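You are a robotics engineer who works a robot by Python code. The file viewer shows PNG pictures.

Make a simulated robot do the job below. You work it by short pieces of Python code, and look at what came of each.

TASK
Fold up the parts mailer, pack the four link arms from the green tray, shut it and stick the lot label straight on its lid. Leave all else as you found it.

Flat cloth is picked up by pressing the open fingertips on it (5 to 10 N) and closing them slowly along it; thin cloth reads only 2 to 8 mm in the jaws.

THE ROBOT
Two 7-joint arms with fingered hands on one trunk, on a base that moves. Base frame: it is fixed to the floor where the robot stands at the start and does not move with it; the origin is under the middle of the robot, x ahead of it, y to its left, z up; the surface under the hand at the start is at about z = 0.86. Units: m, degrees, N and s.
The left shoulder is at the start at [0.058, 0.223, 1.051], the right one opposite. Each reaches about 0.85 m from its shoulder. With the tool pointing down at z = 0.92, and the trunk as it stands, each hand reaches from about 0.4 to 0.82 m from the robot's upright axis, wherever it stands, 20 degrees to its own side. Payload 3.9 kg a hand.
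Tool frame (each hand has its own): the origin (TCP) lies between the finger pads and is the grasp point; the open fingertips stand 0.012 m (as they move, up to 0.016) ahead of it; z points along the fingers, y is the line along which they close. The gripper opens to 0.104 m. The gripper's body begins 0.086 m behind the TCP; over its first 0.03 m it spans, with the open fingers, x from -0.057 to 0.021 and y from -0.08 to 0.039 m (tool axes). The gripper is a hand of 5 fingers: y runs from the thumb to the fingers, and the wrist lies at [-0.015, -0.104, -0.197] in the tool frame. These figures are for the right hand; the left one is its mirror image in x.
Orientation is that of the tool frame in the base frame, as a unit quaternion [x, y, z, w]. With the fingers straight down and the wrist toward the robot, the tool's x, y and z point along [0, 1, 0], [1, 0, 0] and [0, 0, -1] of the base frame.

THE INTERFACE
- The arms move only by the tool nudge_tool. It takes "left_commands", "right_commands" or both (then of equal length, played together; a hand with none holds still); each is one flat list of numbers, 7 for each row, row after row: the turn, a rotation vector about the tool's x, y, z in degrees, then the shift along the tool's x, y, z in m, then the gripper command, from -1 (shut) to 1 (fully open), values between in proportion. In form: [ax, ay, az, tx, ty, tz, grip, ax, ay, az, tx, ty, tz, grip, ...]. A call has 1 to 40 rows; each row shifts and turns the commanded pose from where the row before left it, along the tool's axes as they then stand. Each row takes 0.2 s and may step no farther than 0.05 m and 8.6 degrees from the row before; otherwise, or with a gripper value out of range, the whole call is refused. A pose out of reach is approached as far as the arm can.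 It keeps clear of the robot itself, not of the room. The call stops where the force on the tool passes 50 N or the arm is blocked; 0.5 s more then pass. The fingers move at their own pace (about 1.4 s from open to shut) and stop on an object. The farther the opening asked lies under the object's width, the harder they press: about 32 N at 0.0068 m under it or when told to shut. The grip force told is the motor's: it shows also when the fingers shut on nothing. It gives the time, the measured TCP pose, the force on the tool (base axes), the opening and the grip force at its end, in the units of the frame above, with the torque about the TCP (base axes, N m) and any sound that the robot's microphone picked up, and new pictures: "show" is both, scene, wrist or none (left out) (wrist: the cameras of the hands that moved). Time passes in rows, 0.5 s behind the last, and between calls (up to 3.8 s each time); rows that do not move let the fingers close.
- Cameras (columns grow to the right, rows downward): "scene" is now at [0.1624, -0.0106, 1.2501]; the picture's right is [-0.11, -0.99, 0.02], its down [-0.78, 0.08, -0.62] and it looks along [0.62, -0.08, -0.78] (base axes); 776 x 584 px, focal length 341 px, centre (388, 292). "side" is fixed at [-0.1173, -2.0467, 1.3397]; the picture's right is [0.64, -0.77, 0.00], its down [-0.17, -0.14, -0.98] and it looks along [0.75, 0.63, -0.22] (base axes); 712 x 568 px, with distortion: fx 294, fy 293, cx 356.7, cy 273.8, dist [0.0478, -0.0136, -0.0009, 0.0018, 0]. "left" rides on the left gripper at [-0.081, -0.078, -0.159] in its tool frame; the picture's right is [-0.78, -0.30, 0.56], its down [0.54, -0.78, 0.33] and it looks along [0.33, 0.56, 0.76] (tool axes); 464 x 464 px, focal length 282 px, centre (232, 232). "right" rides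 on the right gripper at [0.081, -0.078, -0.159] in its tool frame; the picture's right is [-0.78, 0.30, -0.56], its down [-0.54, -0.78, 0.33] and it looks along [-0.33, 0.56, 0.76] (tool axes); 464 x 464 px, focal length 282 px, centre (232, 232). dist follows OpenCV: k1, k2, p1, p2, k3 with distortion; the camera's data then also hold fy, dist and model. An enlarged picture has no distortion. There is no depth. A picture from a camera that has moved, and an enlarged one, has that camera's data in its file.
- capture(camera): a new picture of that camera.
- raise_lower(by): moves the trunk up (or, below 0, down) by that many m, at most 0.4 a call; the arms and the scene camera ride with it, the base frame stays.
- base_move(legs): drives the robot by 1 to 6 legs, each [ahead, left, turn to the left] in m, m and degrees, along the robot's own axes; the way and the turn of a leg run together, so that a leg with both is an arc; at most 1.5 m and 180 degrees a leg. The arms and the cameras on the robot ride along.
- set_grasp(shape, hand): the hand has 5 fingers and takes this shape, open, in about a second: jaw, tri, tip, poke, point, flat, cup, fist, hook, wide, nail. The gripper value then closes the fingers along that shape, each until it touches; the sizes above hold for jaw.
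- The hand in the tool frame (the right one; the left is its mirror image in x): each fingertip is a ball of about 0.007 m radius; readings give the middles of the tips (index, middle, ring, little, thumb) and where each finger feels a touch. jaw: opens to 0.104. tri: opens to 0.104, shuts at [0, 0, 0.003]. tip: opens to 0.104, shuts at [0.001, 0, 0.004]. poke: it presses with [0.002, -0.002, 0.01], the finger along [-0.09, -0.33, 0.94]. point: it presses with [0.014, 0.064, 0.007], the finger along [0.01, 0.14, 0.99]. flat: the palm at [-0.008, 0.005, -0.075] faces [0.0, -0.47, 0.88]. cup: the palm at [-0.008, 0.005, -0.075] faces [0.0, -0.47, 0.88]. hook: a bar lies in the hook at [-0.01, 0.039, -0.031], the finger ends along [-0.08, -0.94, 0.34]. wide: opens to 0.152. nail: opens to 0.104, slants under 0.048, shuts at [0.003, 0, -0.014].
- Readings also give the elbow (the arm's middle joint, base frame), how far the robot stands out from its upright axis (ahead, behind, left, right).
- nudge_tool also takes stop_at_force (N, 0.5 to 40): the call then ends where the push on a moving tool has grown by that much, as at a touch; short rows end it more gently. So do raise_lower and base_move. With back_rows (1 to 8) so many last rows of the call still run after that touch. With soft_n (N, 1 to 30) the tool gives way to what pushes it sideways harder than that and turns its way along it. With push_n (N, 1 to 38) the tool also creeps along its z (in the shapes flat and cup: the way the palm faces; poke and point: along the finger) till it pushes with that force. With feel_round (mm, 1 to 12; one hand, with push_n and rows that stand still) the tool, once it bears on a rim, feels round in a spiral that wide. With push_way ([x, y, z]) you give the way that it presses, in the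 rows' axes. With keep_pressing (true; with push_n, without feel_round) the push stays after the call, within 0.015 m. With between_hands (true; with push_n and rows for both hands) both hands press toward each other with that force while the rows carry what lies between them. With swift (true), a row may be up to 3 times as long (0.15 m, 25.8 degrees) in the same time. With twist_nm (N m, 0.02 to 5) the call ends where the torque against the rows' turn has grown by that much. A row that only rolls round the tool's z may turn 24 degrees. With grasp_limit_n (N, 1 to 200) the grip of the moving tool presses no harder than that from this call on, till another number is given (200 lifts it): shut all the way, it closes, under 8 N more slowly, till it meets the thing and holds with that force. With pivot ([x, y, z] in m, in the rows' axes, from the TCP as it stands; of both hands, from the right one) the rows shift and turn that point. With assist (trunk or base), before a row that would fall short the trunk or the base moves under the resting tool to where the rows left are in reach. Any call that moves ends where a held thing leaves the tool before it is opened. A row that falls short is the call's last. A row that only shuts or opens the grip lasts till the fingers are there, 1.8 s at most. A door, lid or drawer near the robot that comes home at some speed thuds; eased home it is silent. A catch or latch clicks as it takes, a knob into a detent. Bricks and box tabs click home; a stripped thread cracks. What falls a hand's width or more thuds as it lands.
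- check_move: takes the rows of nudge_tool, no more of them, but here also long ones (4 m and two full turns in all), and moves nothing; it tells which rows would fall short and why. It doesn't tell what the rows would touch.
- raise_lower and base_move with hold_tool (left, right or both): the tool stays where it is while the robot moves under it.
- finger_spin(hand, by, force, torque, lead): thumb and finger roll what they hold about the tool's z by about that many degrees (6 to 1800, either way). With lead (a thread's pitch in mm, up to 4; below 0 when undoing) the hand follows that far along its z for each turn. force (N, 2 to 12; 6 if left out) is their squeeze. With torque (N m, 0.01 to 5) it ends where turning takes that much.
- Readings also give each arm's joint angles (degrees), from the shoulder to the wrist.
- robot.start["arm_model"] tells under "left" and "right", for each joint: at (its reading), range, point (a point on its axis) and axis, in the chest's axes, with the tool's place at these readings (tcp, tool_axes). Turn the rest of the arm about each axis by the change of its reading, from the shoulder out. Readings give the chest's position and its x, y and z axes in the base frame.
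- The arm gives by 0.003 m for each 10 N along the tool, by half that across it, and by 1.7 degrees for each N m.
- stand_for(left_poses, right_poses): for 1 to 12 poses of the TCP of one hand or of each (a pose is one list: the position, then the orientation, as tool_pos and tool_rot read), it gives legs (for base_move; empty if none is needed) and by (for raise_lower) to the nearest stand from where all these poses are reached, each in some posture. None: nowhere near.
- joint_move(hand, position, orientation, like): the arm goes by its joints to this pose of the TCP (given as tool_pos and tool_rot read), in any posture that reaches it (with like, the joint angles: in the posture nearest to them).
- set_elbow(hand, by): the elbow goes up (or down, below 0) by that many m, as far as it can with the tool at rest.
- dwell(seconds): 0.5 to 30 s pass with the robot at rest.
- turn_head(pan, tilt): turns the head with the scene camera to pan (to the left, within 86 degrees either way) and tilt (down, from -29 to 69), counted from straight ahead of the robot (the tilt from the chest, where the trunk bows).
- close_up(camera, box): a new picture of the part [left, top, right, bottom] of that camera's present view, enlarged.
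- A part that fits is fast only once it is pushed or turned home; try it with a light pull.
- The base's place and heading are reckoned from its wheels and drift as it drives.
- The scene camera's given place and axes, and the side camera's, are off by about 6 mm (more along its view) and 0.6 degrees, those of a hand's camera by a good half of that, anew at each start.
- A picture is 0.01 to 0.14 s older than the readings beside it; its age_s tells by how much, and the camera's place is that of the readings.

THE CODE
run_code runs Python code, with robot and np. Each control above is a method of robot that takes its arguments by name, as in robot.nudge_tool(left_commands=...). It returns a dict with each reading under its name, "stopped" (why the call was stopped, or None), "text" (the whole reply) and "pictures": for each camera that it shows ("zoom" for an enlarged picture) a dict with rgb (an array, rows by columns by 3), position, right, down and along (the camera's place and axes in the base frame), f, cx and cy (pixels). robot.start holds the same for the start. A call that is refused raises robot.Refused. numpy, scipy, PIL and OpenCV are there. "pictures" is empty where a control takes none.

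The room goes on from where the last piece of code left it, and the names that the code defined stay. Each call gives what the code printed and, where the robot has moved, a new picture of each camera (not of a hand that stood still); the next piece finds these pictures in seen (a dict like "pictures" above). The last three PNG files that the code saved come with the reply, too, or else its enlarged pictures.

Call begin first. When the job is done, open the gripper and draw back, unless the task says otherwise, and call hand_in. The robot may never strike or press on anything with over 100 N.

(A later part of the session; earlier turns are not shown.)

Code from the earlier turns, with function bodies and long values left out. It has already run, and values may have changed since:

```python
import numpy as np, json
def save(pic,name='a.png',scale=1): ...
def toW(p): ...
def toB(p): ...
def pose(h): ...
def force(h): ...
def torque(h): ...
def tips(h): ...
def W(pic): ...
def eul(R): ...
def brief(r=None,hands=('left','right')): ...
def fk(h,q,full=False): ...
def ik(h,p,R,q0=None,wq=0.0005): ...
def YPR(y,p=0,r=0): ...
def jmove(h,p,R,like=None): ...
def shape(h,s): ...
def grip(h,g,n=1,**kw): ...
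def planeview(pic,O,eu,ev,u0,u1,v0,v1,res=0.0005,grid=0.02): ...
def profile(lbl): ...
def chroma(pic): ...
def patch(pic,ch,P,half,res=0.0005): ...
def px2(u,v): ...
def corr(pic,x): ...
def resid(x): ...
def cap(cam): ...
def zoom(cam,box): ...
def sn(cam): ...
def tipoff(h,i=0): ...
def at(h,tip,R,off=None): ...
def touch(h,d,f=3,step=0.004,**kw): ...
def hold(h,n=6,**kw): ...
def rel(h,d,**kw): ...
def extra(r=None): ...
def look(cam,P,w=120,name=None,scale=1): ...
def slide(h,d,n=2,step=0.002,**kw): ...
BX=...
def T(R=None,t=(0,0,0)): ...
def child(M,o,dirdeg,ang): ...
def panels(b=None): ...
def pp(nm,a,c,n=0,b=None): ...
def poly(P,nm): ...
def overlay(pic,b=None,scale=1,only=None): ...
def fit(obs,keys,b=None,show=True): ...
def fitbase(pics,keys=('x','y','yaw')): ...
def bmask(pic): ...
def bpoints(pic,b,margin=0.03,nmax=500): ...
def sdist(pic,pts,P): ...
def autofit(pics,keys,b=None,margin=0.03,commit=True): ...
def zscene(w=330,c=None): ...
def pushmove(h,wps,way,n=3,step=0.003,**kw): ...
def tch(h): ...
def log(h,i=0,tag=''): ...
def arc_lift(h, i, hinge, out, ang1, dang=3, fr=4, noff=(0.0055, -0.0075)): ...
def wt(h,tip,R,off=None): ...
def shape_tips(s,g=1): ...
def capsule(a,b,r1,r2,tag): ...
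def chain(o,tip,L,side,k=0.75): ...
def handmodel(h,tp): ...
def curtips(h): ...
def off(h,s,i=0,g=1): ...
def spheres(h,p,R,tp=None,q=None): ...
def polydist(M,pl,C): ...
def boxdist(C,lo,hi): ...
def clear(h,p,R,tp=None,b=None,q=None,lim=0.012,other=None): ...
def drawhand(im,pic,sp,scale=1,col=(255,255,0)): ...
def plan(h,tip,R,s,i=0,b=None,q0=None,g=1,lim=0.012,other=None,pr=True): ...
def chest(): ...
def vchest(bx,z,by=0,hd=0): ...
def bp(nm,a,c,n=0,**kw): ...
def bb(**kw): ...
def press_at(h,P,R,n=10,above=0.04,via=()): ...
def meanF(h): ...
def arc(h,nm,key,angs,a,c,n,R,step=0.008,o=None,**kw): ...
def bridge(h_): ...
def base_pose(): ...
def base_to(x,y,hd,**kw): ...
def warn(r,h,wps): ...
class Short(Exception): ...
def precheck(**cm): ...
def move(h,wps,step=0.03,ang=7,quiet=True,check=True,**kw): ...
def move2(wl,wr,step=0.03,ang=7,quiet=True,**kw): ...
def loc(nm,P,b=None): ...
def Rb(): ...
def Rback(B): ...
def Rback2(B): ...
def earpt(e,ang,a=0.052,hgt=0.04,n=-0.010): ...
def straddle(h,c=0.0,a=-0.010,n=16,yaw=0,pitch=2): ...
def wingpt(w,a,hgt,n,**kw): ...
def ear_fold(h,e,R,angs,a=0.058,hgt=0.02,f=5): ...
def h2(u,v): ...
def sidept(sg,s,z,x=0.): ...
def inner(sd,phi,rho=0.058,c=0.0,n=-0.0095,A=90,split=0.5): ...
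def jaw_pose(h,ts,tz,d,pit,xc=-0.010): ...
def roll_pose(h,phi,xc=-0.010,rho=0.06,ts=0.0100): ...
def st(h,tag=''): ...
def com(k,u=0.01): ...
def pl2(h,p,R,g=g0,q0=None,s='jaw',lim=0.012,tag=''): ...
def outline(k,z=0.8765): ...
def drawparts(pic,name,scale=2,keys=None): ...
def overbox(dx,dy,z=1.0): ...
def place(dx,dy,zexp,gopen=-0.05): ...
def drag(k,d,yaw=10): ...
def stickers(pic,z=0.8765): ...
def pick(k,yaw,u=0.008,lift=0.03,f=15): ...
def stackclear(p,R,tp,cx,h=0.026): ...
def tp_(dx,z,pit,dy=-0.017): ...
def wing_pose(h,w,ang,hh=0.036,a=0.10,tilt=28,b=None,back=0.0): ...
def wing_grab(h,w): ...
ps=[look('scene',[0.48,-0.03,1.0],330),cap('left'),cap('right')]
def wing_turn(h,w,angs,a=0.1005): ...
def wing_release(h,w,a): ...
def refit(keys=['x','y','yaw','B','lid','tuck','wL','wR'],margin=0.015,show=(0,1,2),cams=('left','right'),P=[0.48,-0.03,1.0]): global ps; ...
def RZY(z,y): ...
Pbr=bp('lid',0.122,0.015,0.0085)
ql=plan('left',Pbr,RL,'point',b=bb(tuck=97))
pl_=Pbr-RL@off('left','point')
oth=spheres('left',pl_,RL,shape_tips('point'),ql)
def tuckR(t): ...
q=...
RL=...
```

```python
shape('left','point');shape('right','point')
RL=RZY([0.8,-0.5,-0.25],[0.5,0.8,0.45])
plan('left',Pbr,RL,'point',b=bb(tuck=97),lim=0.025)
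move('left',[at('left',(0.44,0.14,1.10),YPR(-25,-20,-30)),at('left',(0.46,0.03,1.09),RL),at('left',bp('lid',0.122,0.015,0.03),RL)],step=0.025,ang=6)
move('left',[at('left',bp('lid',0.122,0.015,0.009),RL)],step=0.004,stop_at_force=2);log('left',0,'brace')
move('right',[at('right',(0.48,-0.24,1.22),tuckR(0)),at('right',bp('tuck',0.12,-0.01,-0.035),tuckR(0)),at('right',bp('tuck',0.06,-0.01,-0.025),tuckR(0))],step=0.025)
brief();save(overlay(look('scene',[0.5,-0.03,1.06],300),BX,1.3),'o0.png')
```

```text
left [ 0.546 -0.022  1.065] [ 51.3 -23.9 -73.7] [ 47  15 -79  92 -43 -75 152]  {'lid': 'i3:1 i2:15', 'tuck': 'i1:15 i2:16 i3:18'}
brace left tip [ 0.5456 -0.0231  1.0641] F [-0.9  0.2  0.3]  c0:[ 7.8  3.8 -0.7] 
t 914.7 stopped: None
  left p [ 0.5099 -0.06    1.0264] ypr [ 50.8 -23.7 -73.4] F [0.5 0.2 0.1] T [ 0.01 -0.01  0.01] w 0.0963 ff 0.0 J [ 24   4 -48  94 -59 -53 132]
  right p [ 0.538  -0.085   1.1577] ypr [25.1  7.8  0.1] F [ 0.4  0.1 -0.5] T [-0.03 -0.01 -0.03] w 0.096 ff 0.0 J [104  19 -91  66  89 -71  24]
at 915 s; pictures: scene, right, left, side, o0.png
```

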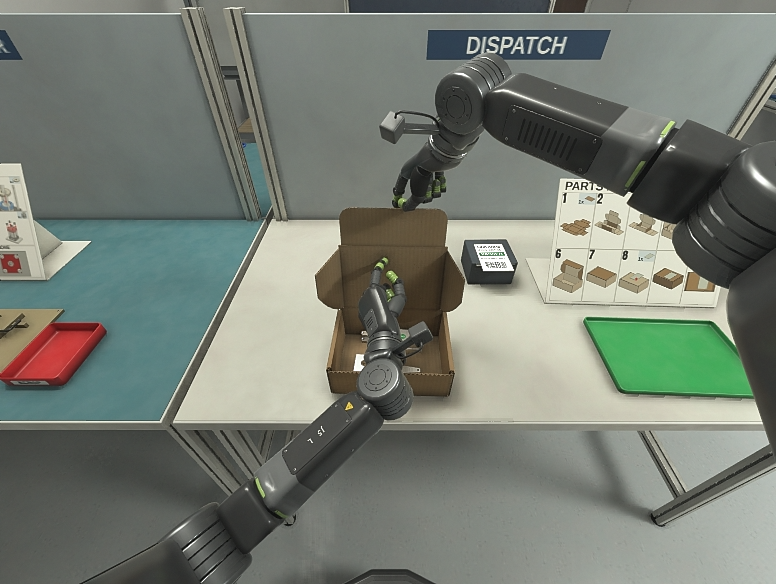

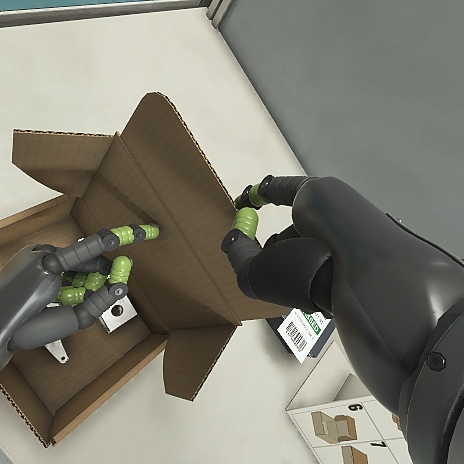

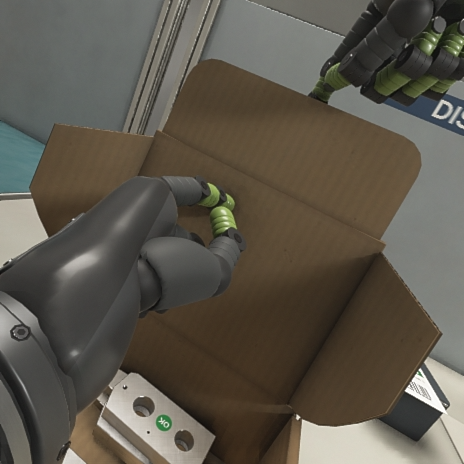

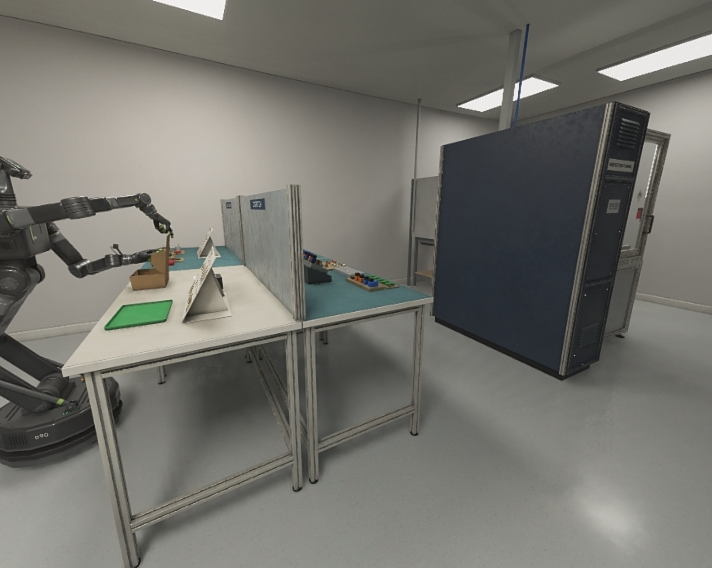

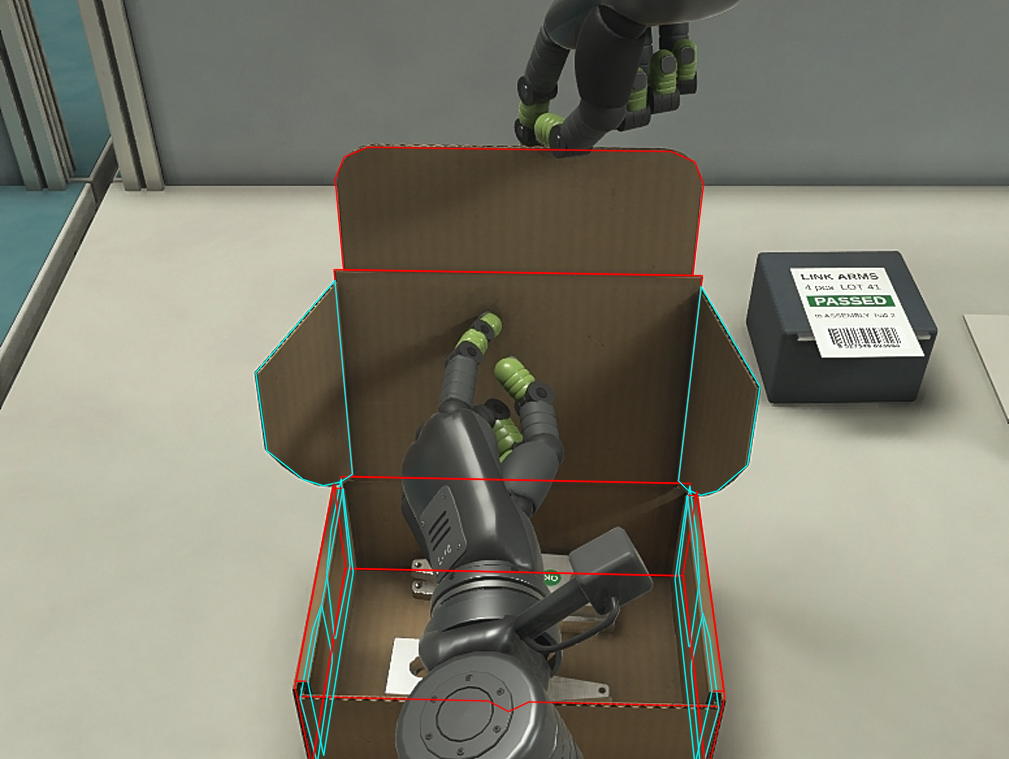

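```python
def tk(t,n=-0.008,a=0.06,c=0.0): return at('right',bp('tuck',a,c,n,tuck=t),tuckR(t))
for t in(5,18,32,46):
    r=move('right',[tk(t-6),tk(t)],step=0.005,ang=3,stop_at_force=8);log('right',0,t);log('left',0,'   ')
    if r['stopped']: break
save(overlay(cap('left'),bb(tuck=46),2),'o1.png');save(overlay(cap('right'),bb(tuck=46),2),'o2.png')
```

```text
5 right tip [ 0.5675 -0.0358  1.1523] F [2.  0.7 0.8]  c0:[-7.  -0.5 14.2] 
    left tip [ 0.544  -0.0223  1.0647] F [-3.2  0.2  0.2]  c0:[ 8.5  3.7 -2.1] 
18 right tip [ 0.5545 -0.0372  1.1515] F [3.  1.1 0.5]  c0:[-8.4  0.1 14.6] 
    left tip [ 0.5429 -0.0213  1.0644] F [-4.3 -1.  -0.4]  c0:[ 8.2  2.9 -0.8] 
32 right tip [ 0.5404 -0.0367  1.1509] F [3.8 1.  0.7]  c0:[-5.3 -0.2 -2.3] 
    left tip [ 0.5419 -0.0234  1.0641] F [-5.3  0.9  0.8]  c0:[ 8.   2.9 -2.6] 
46 right tip [ 0.528  -0.0357  1.1456] F [4.  0.5 2.4]  c0:[-5.6 -0.9 -3.6] 
    left tip [ 0.5433 -0.0218  1.0643] F [-7.6 -1.5 -0.3]  c0:[ 8.   3.4 -1.5]
at 921 s; pictures: scene, right, left, side, o1.png, o2.png
```

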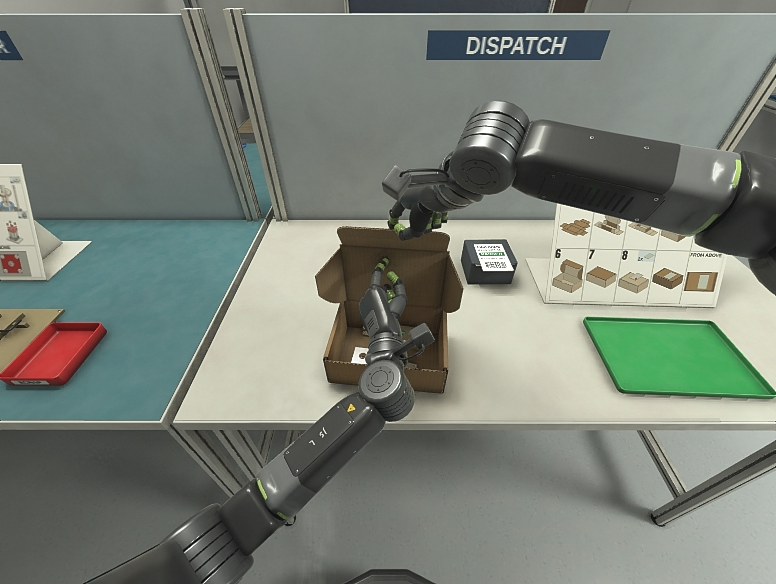

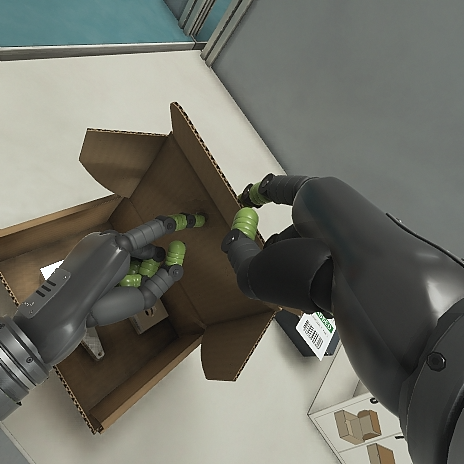

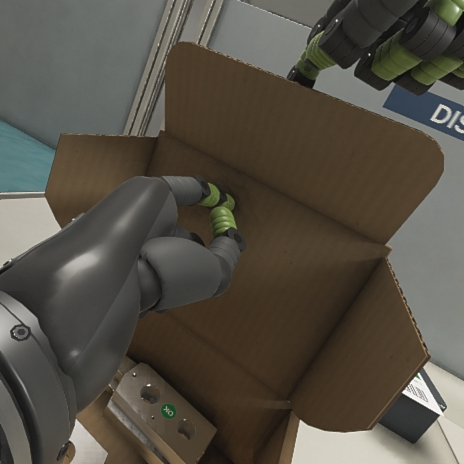

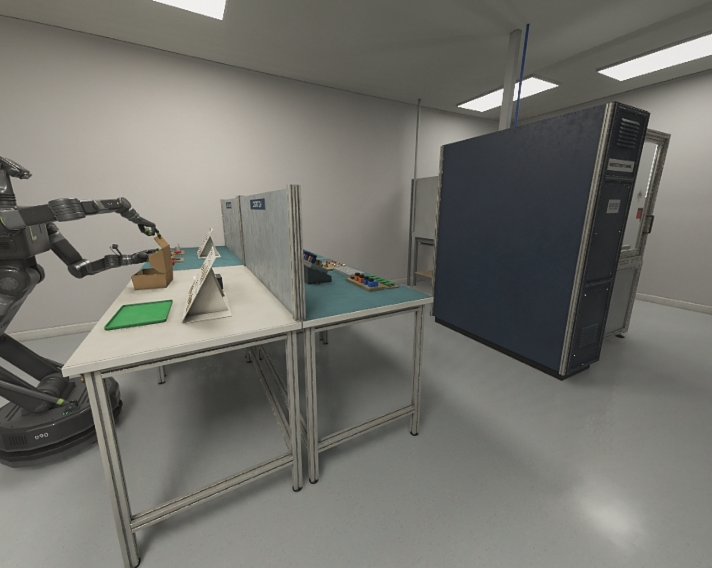

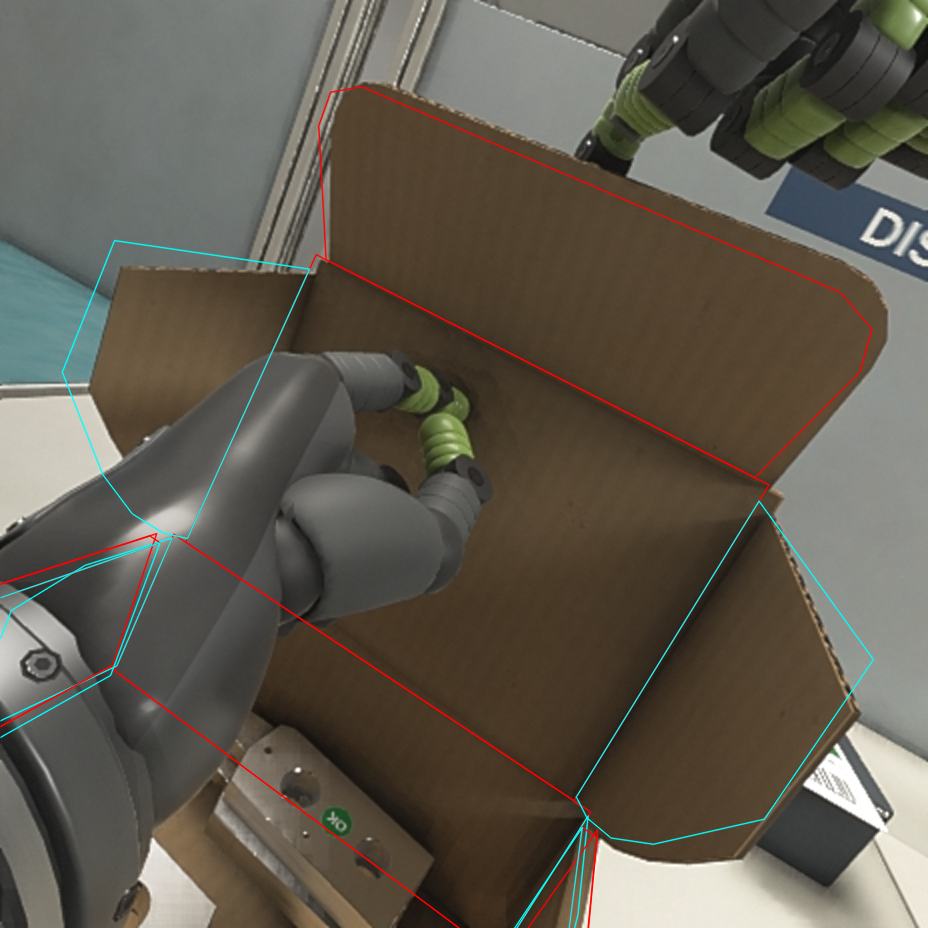

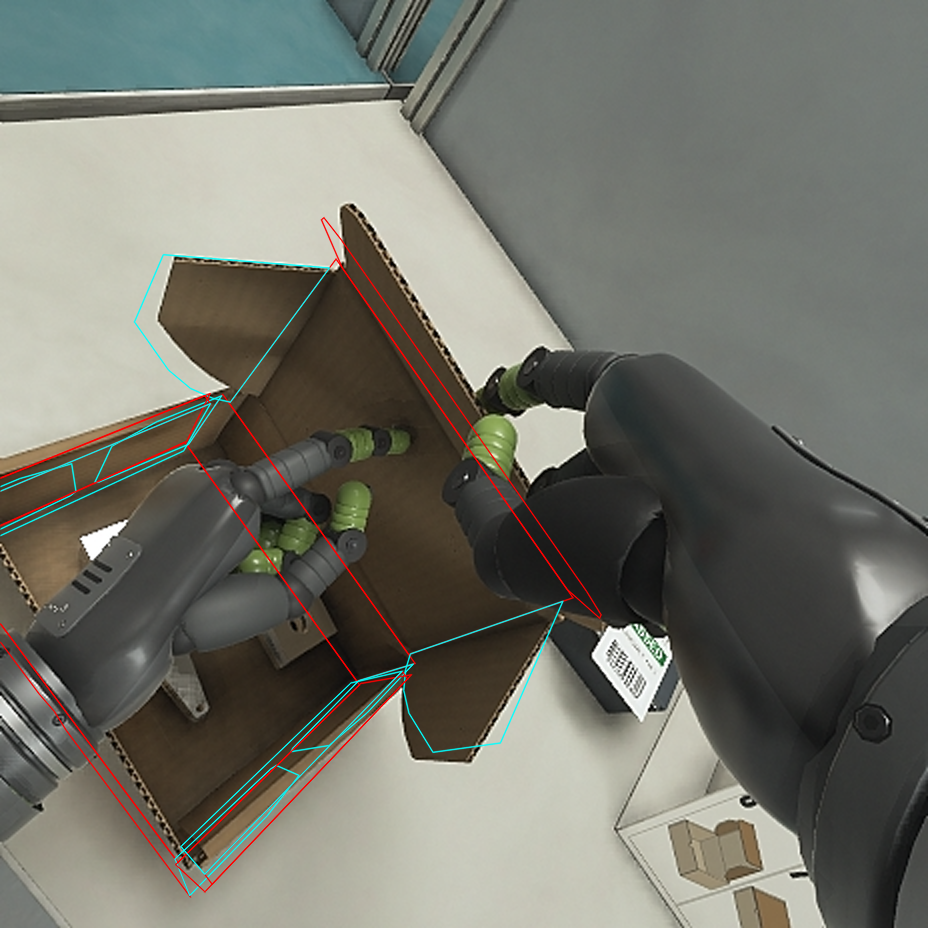

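```python
b0=dict(BX)
zs=look('scene',[0.48,-0.03,1.0],300);pl=cap('left');pr=cap('right')
BX['tuck']=32;BX['lid']=10;BX['x']+=0.012
autofit([zs,pl,pr],['x','y','yaw','B','lid','tuck','pitch'],margin=0.015)
save(overlay(zs,BX,1.3),'o0.png');save(overlay(pl,BX,2),'o1.png');save(overlay(pr,BX,2),'o2.png')
```

```text
x=0.4657 y=-0.0305 yaw=-6.3(0) B=84.8(1) lid=6.5(1) tuck=29.8(1) pitch=1.3(0) | med 0.69 [388, 456, 759]
at 921 s; pictures: o0.png, o1.png, o2.png
```

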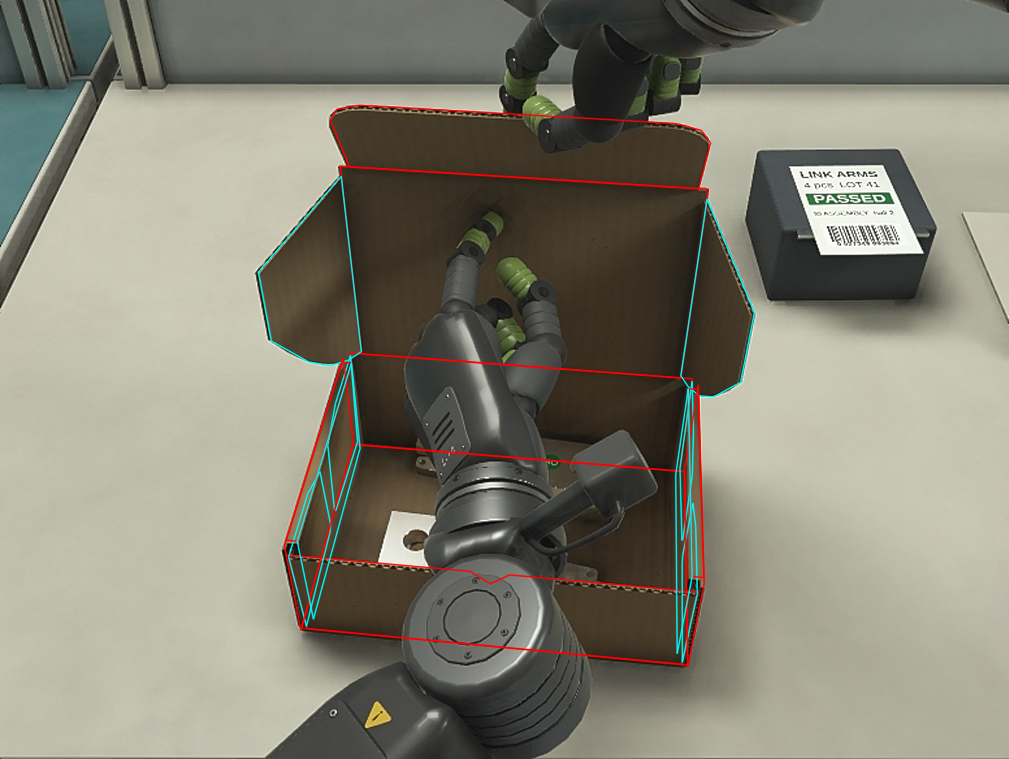

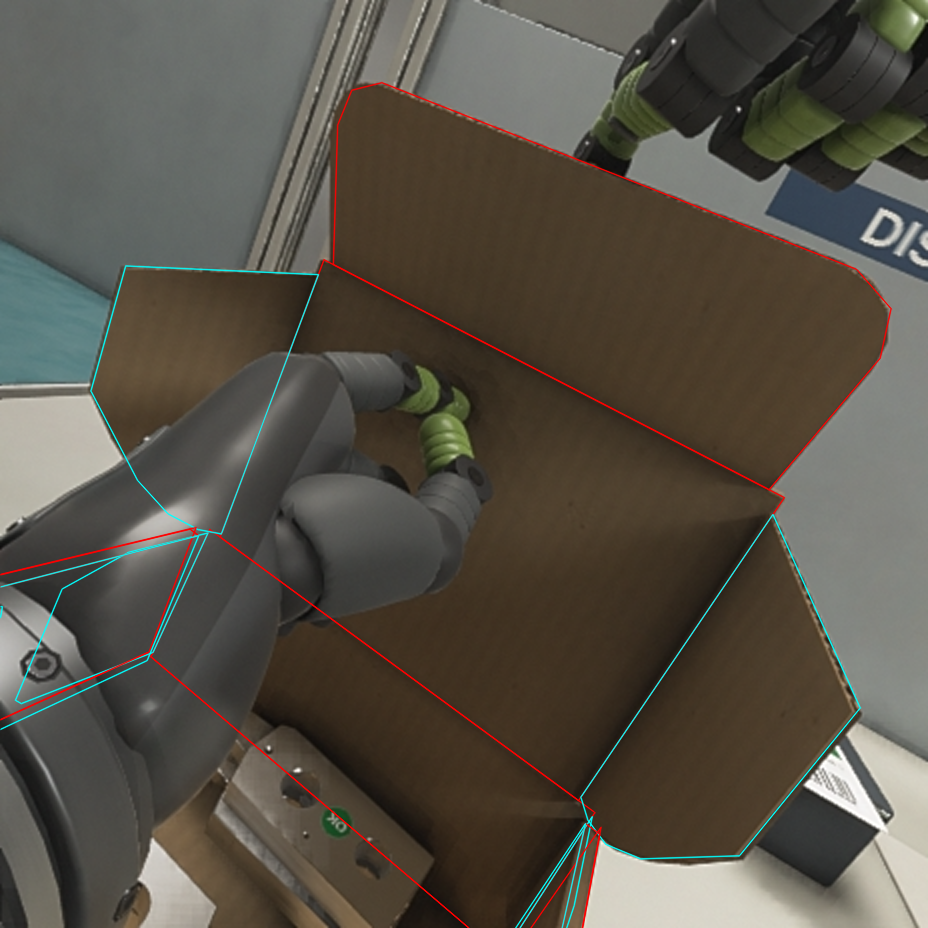

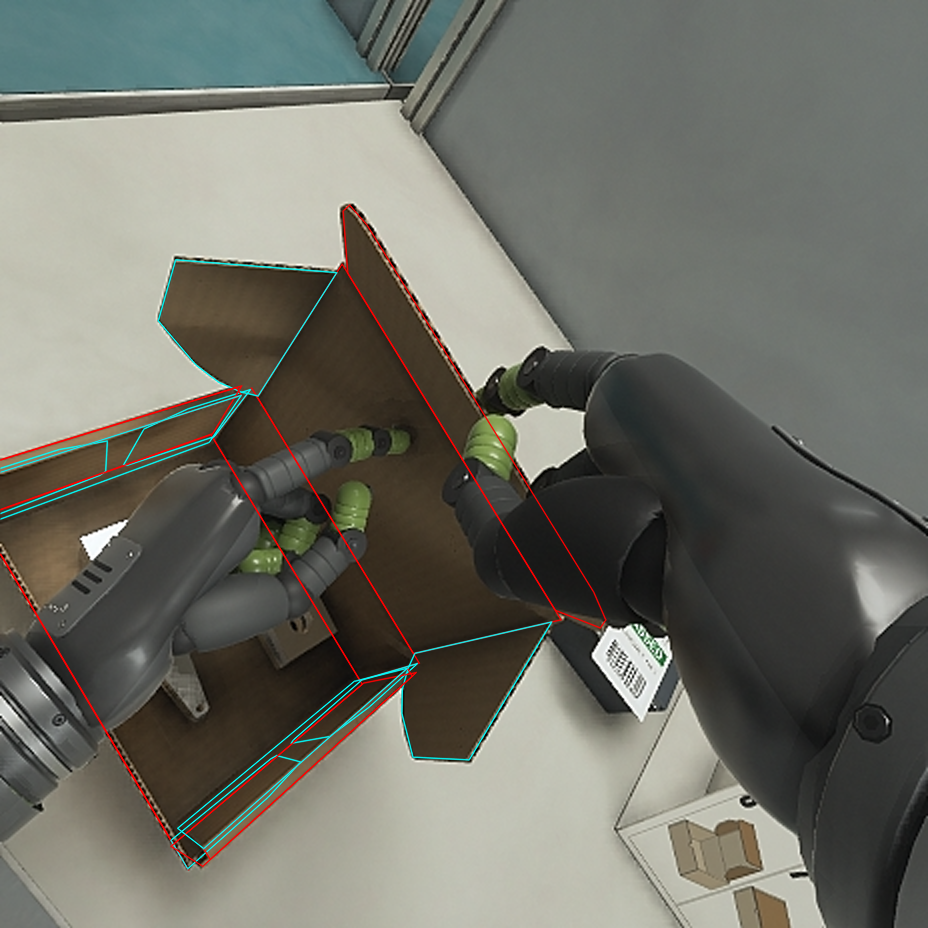

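```python
zz=zoom('side',[120,225,200,300]);save(zz,'side.png',1.3)
```

```text
at 921 s; pictures: side.png
```

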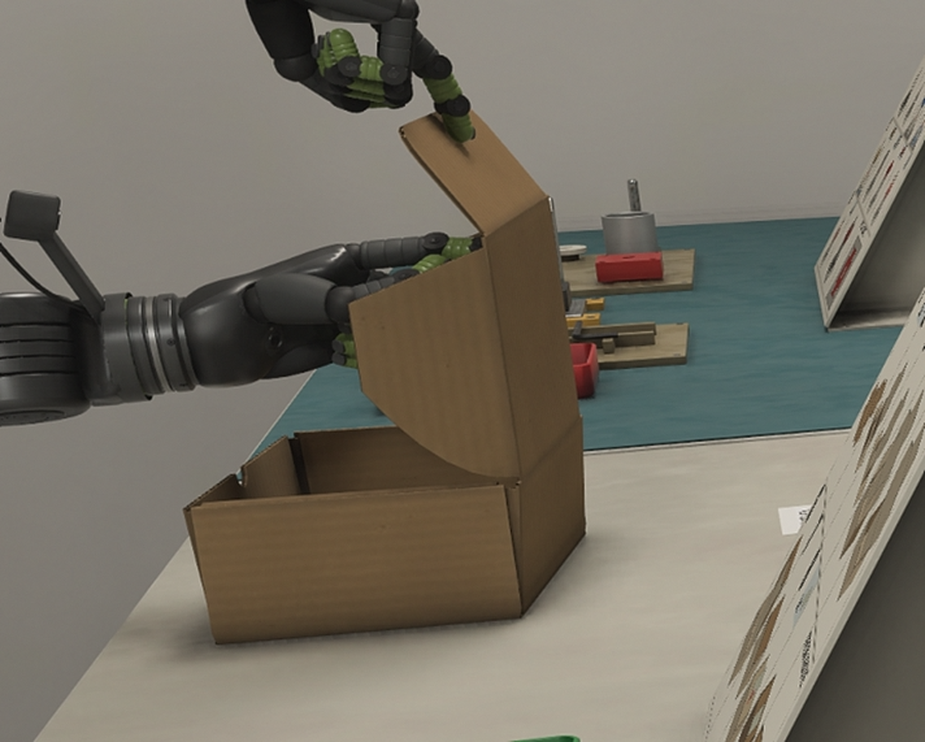

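```python
BX['pitch']=0;autofit([zs,pl,pr],['x','y','yaw','B','lid','tuck'],margin=0.008)
lb=loc('lid',tips('left')[0]);lr=loc('tuck',tips('right')[0]);print(lb,lr)
def tk(t,n=-0.006,a=0.062,c=0.0): return at('right',bp('tuck',a,c,n,tuck=t),tuckR(t+12))
for t,c in((42,0.004),(55,0.008),(68,0.01)):
    r=move('right',[tk(t-6,c=c),tk(t,c=c)],step=0.005,ang=3,stop_at_force=8);log('right',0,t);log('left',0,'   ')
    if r['stopped']: break
BX['tuck']=66
zs=look('scene',[0.48,-0.03,1.0],300);pl=cap('left');pr=cap('right')
autofit([zs,pl,pr],['x','y','yaw','B','lid','tuck'],margin=0.012)
save(overlay(zs,BX,1.3),'o0.png');save(zoom('side',[120,225,200,300]),'side.png')
```

```text
x=0.4625 y=-0.0300 yaw=-6.4(0) B=80.9(1) lid=9.4(1) tuck=30.0(1) | med 0.85 [387, 457, 761]
[0.1217 0.0172 0.0093] [ 0.0572  0.0017 -0.0071]
42 right tip [ 0.5121 -0.0343  1.1425] F [ 2.5 -0.3  1.6]  c0:[-3.7  0.3 -4.5] 
    left tip [ 0.5423 -0.0203  1.0634] F [-5.8  1.3 -1. ]  c0:[ 8.  -1.8  5.4] 
55 right tip [ 0.5046 -0.029   1.1308] F [ 3.3 -1.9  2.9]  c0:[-3.3  0.5 -4. ] 
    left tip [ 0.5449 -0.0205  1.0636] F [-4.4  2.4 -1.6]  c0:[ 6.5 -0.5  4.3] 
68 right tip [ 0.4945 -0.0229  1.121 ] F [ 2.2 -1.7  3.2]  c0:[-2.3  0.4 -3.7] 
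    left tip [ 0.5435 -0.0182  1.0643] F [-3.6  2.3 -1.5]  c0:[ 8.2 -1.2  4.2] 
x=0.4814 y=-0.0280 yaw=-8.1(0) B=83.9(0) lid=13.6(1) tuck=60.3(0) | med 0.75 [431, 478, 654]
at 925 s; pictures: scene, right, left, side, o0.png, side.png
```

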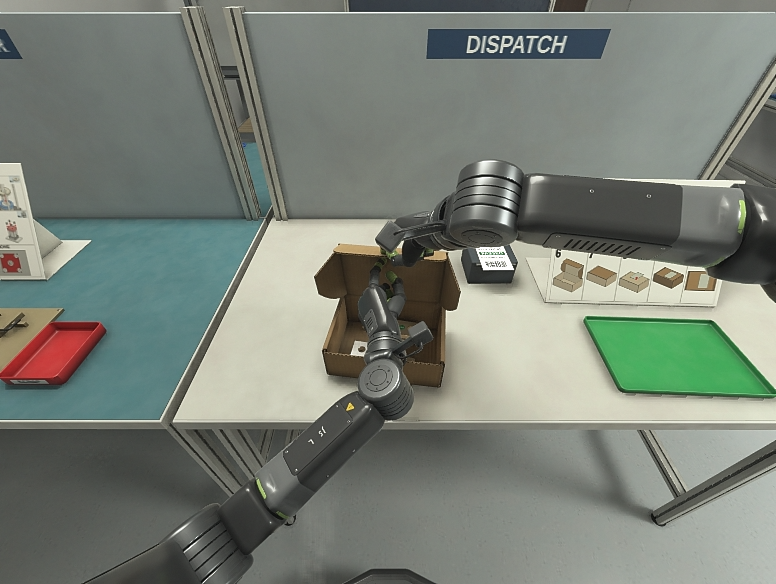

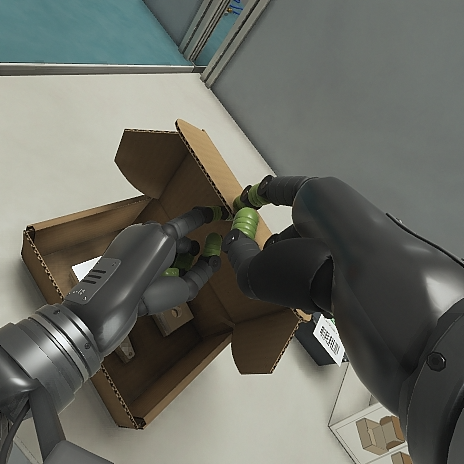

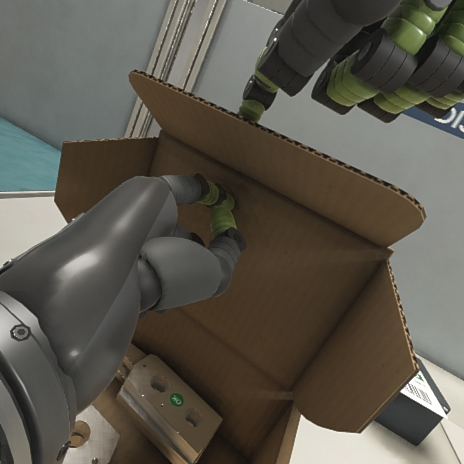

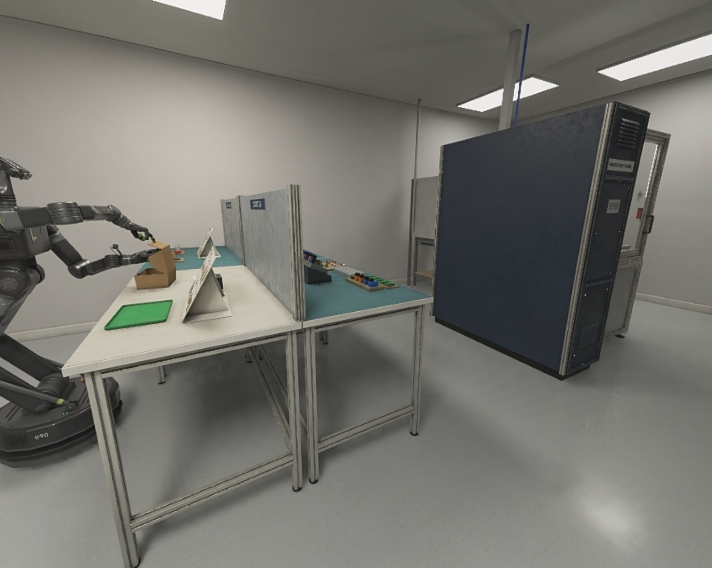

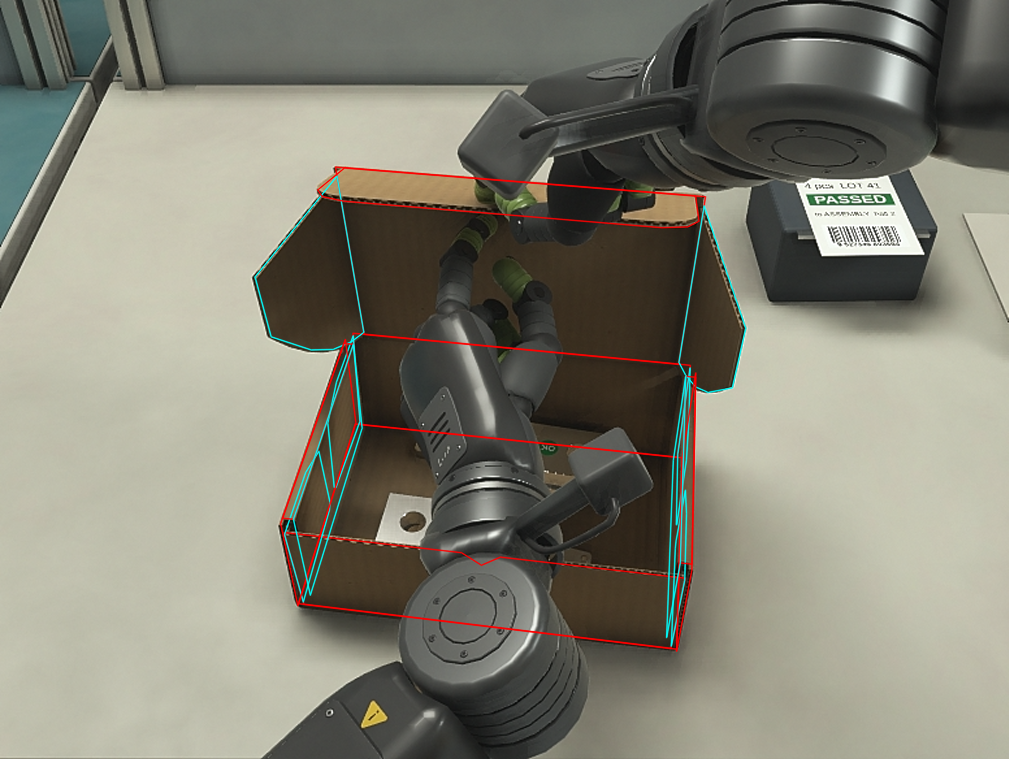

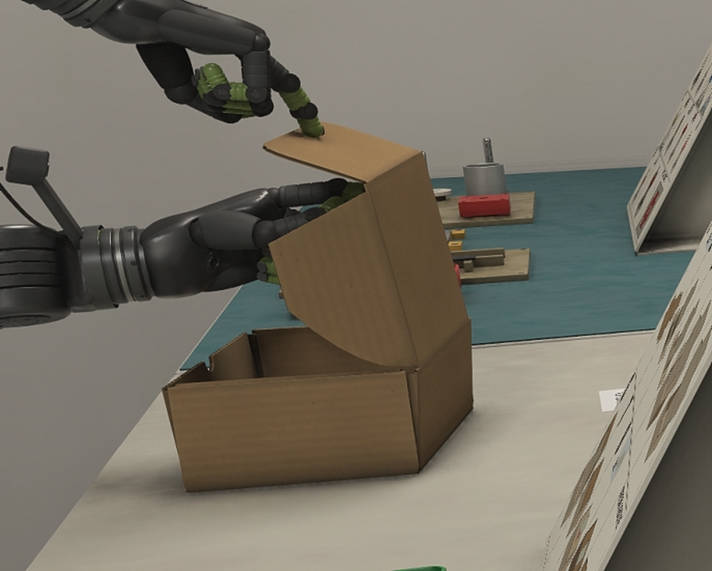

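```python
p,R=pose('left');print(loc('lid',tips('left')[0]),loc('tuck',tips('right')[0]))
for t in(80,90,97): print(t,clear('left',p,R,None,bb(tuck=t),None,0.012))
for t,c in((70,0.01),(80,0.01)):
    r=move('right',[tk(t-5,c=c),tk(t,c=c)],step=0.005,ang=3,stop_at_force=7);log('right',0,t);log('left',0,'   ')
    if r['stopped']: break
BX['tuck']=79
zs=look('scene',[0.48,-0.03,1.0],300);pl=cap('left');pr=cap('right')
autofit([zs,pl,pr],['x','y','yaw','B','lid','tuck'],margin=0.012)
save(overlay(zs,BX,1.3),'o0.png');save(zoom('side',[120,225,200,300]),'side.png')
```

```text
[0.1233 0.0184 0.009 ] [ 0.0604  0.0068 -0.0067]
80 {'lid': 'i3:2'}
90 {'lid': 'i3:2', 'tuck': 'i1:8 i2:10'}
97 {'lid': 'i3:2', 'tuck': 'i1:0 i2:4 t2:11'}
70 right tip [ 0.4915 -0.017   1.114 ] F [ 2.  -1.   3.1]  c0:[-1.1  0.6 -5.4] 
    left tip [ 0.5443 -0.0234  1.0632] F [-3.   1.7 -0.5]  c0:[ 7.7 -0.1  5.1] 
80 right tip [ 0.4857 -0.0186  1.098 ] F [1.3 0.1 3.8]  c0:[-0.3  0.1 -4.1] 
    left tip [ 0.5435 -0.0224  1.0645] F [-2.8 -0.2 -1. ]  c0:[ 8.5 -2.1  4.8] 
x=0.4825 y=-0.0279 yaw=-7.8(0) B=83.5(0) lid=14.1(1) tuck=82.9(1) | med 0.78 [386, 451, 635]
at 928 s; pictures: scene, right, side, o0.png, side.png
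```

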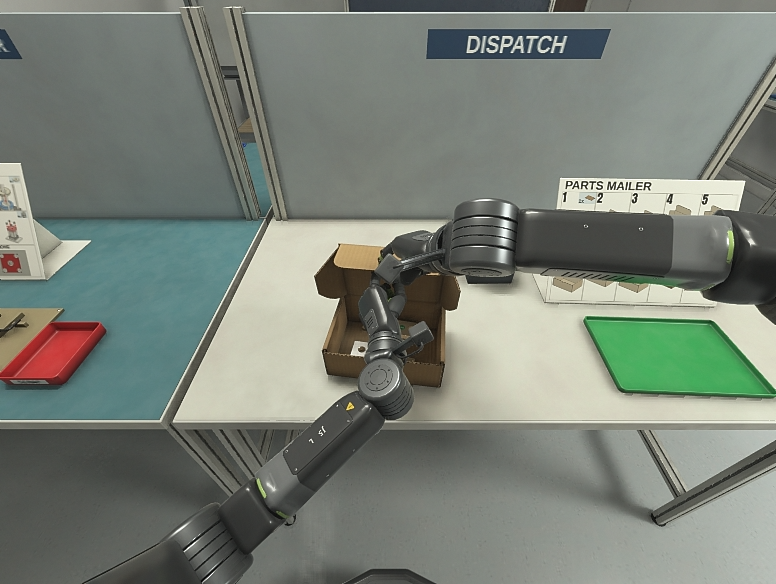

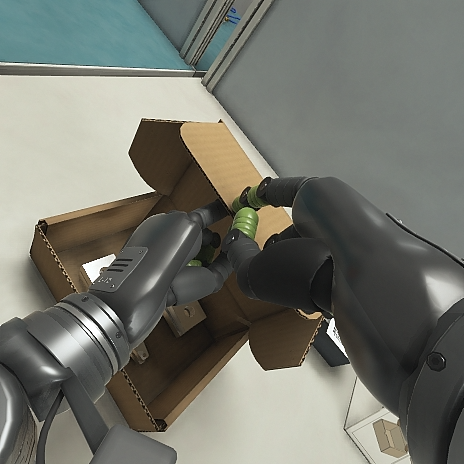

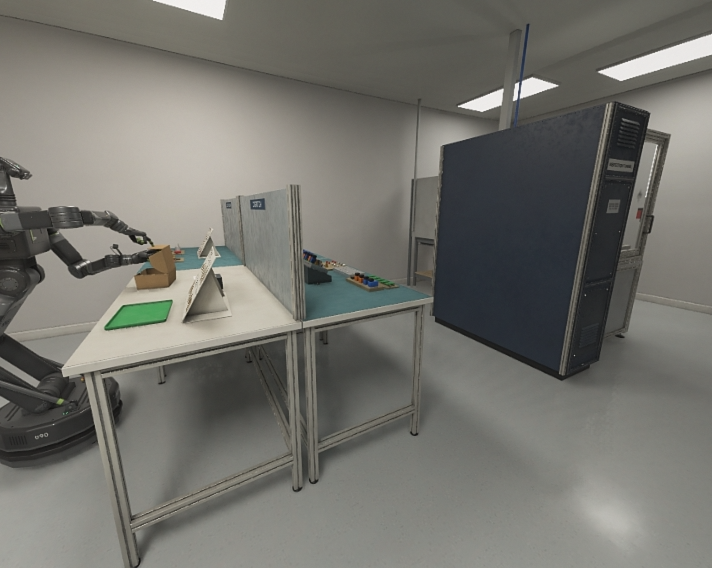

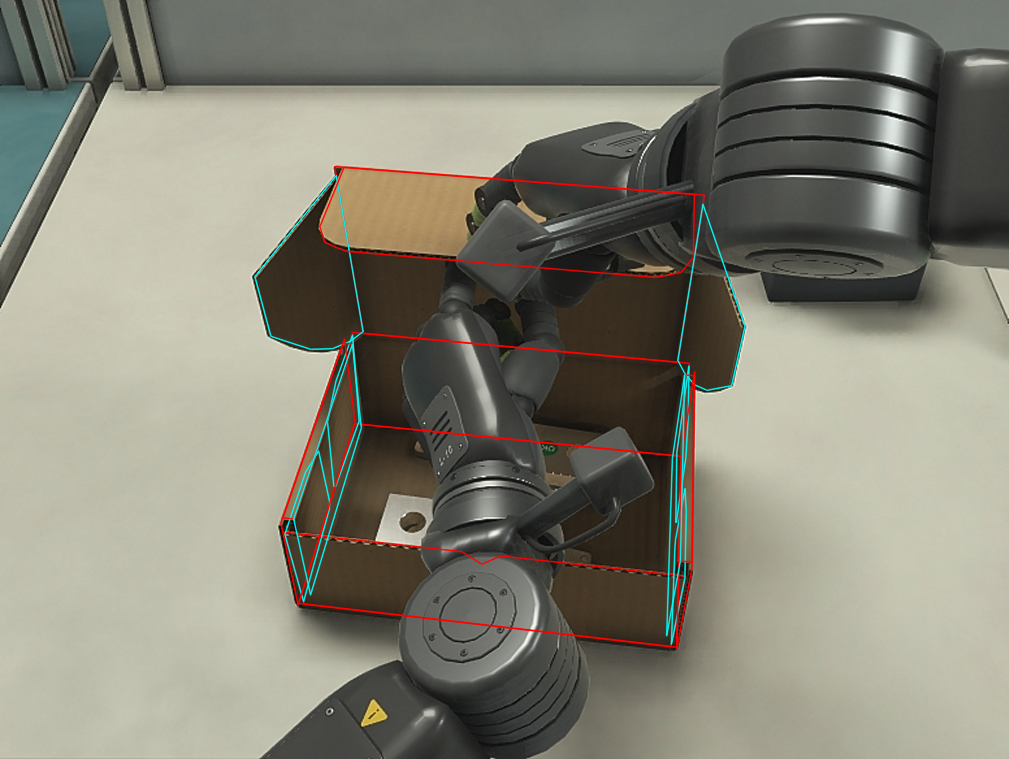

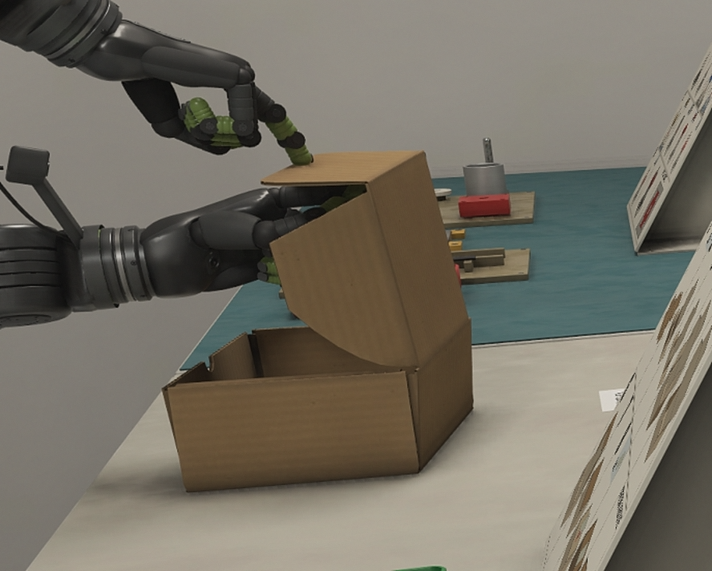

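```python
r=move('right',[tk(86,c=0.01),tk(92,c=0.01)],step=0.004,ang=3,stop_at_force=6);log('right',0,92);log('left',0,'   ')
save(zoom('side',[120,225,200,300]),'side.png')
move('right',[tk(t,c=0.01) for t in(80,68,56,45)]+[tk(45,n=-0.04,c=0.01)],step=0.008)
move('right',[at('right',(0.50,-0.2,1.2),tuckR(40)),((0.38,-0.31,1.08),YPR(20))],step=0.03)
p,R=pose('left');move('left',[(p+[-0.02,0.003,0],R),(p+[-0.08,0.02,0.005],R)],step=0.012)
move('left',[at('left',(0.41,0.14,1.08),YPR(-25,-20,-30)),((0.37,0.25,1.08),YPR(-20))],step=0.025,ang=6)
BX['tuck']=58;BX['lid']=6;refit(show=(0,2))
```

```text
92 right tip [ 0.4859 -0.0186  1.0873] F [-0.2 -0.6  2.3]  c0:[ 0.6  0.6 -4.9] 
    left tip [ 0.5466 -0.02    1.0635] F [-0.6 -0.4 -0.1]  c0:[ 7.2 -0.8  5.5] 
x=0.4819 y=-0.0278 yaw=-7.5(0) B=83.8(1) lid=2.8(1) tuck=58.8(1) wL=58.1(0) wR=68.2(1) | med 0.64 [380, 256, 316]
at 944 s; pictures: scene, right, left, side, side.png, o0.png, o2.png
```

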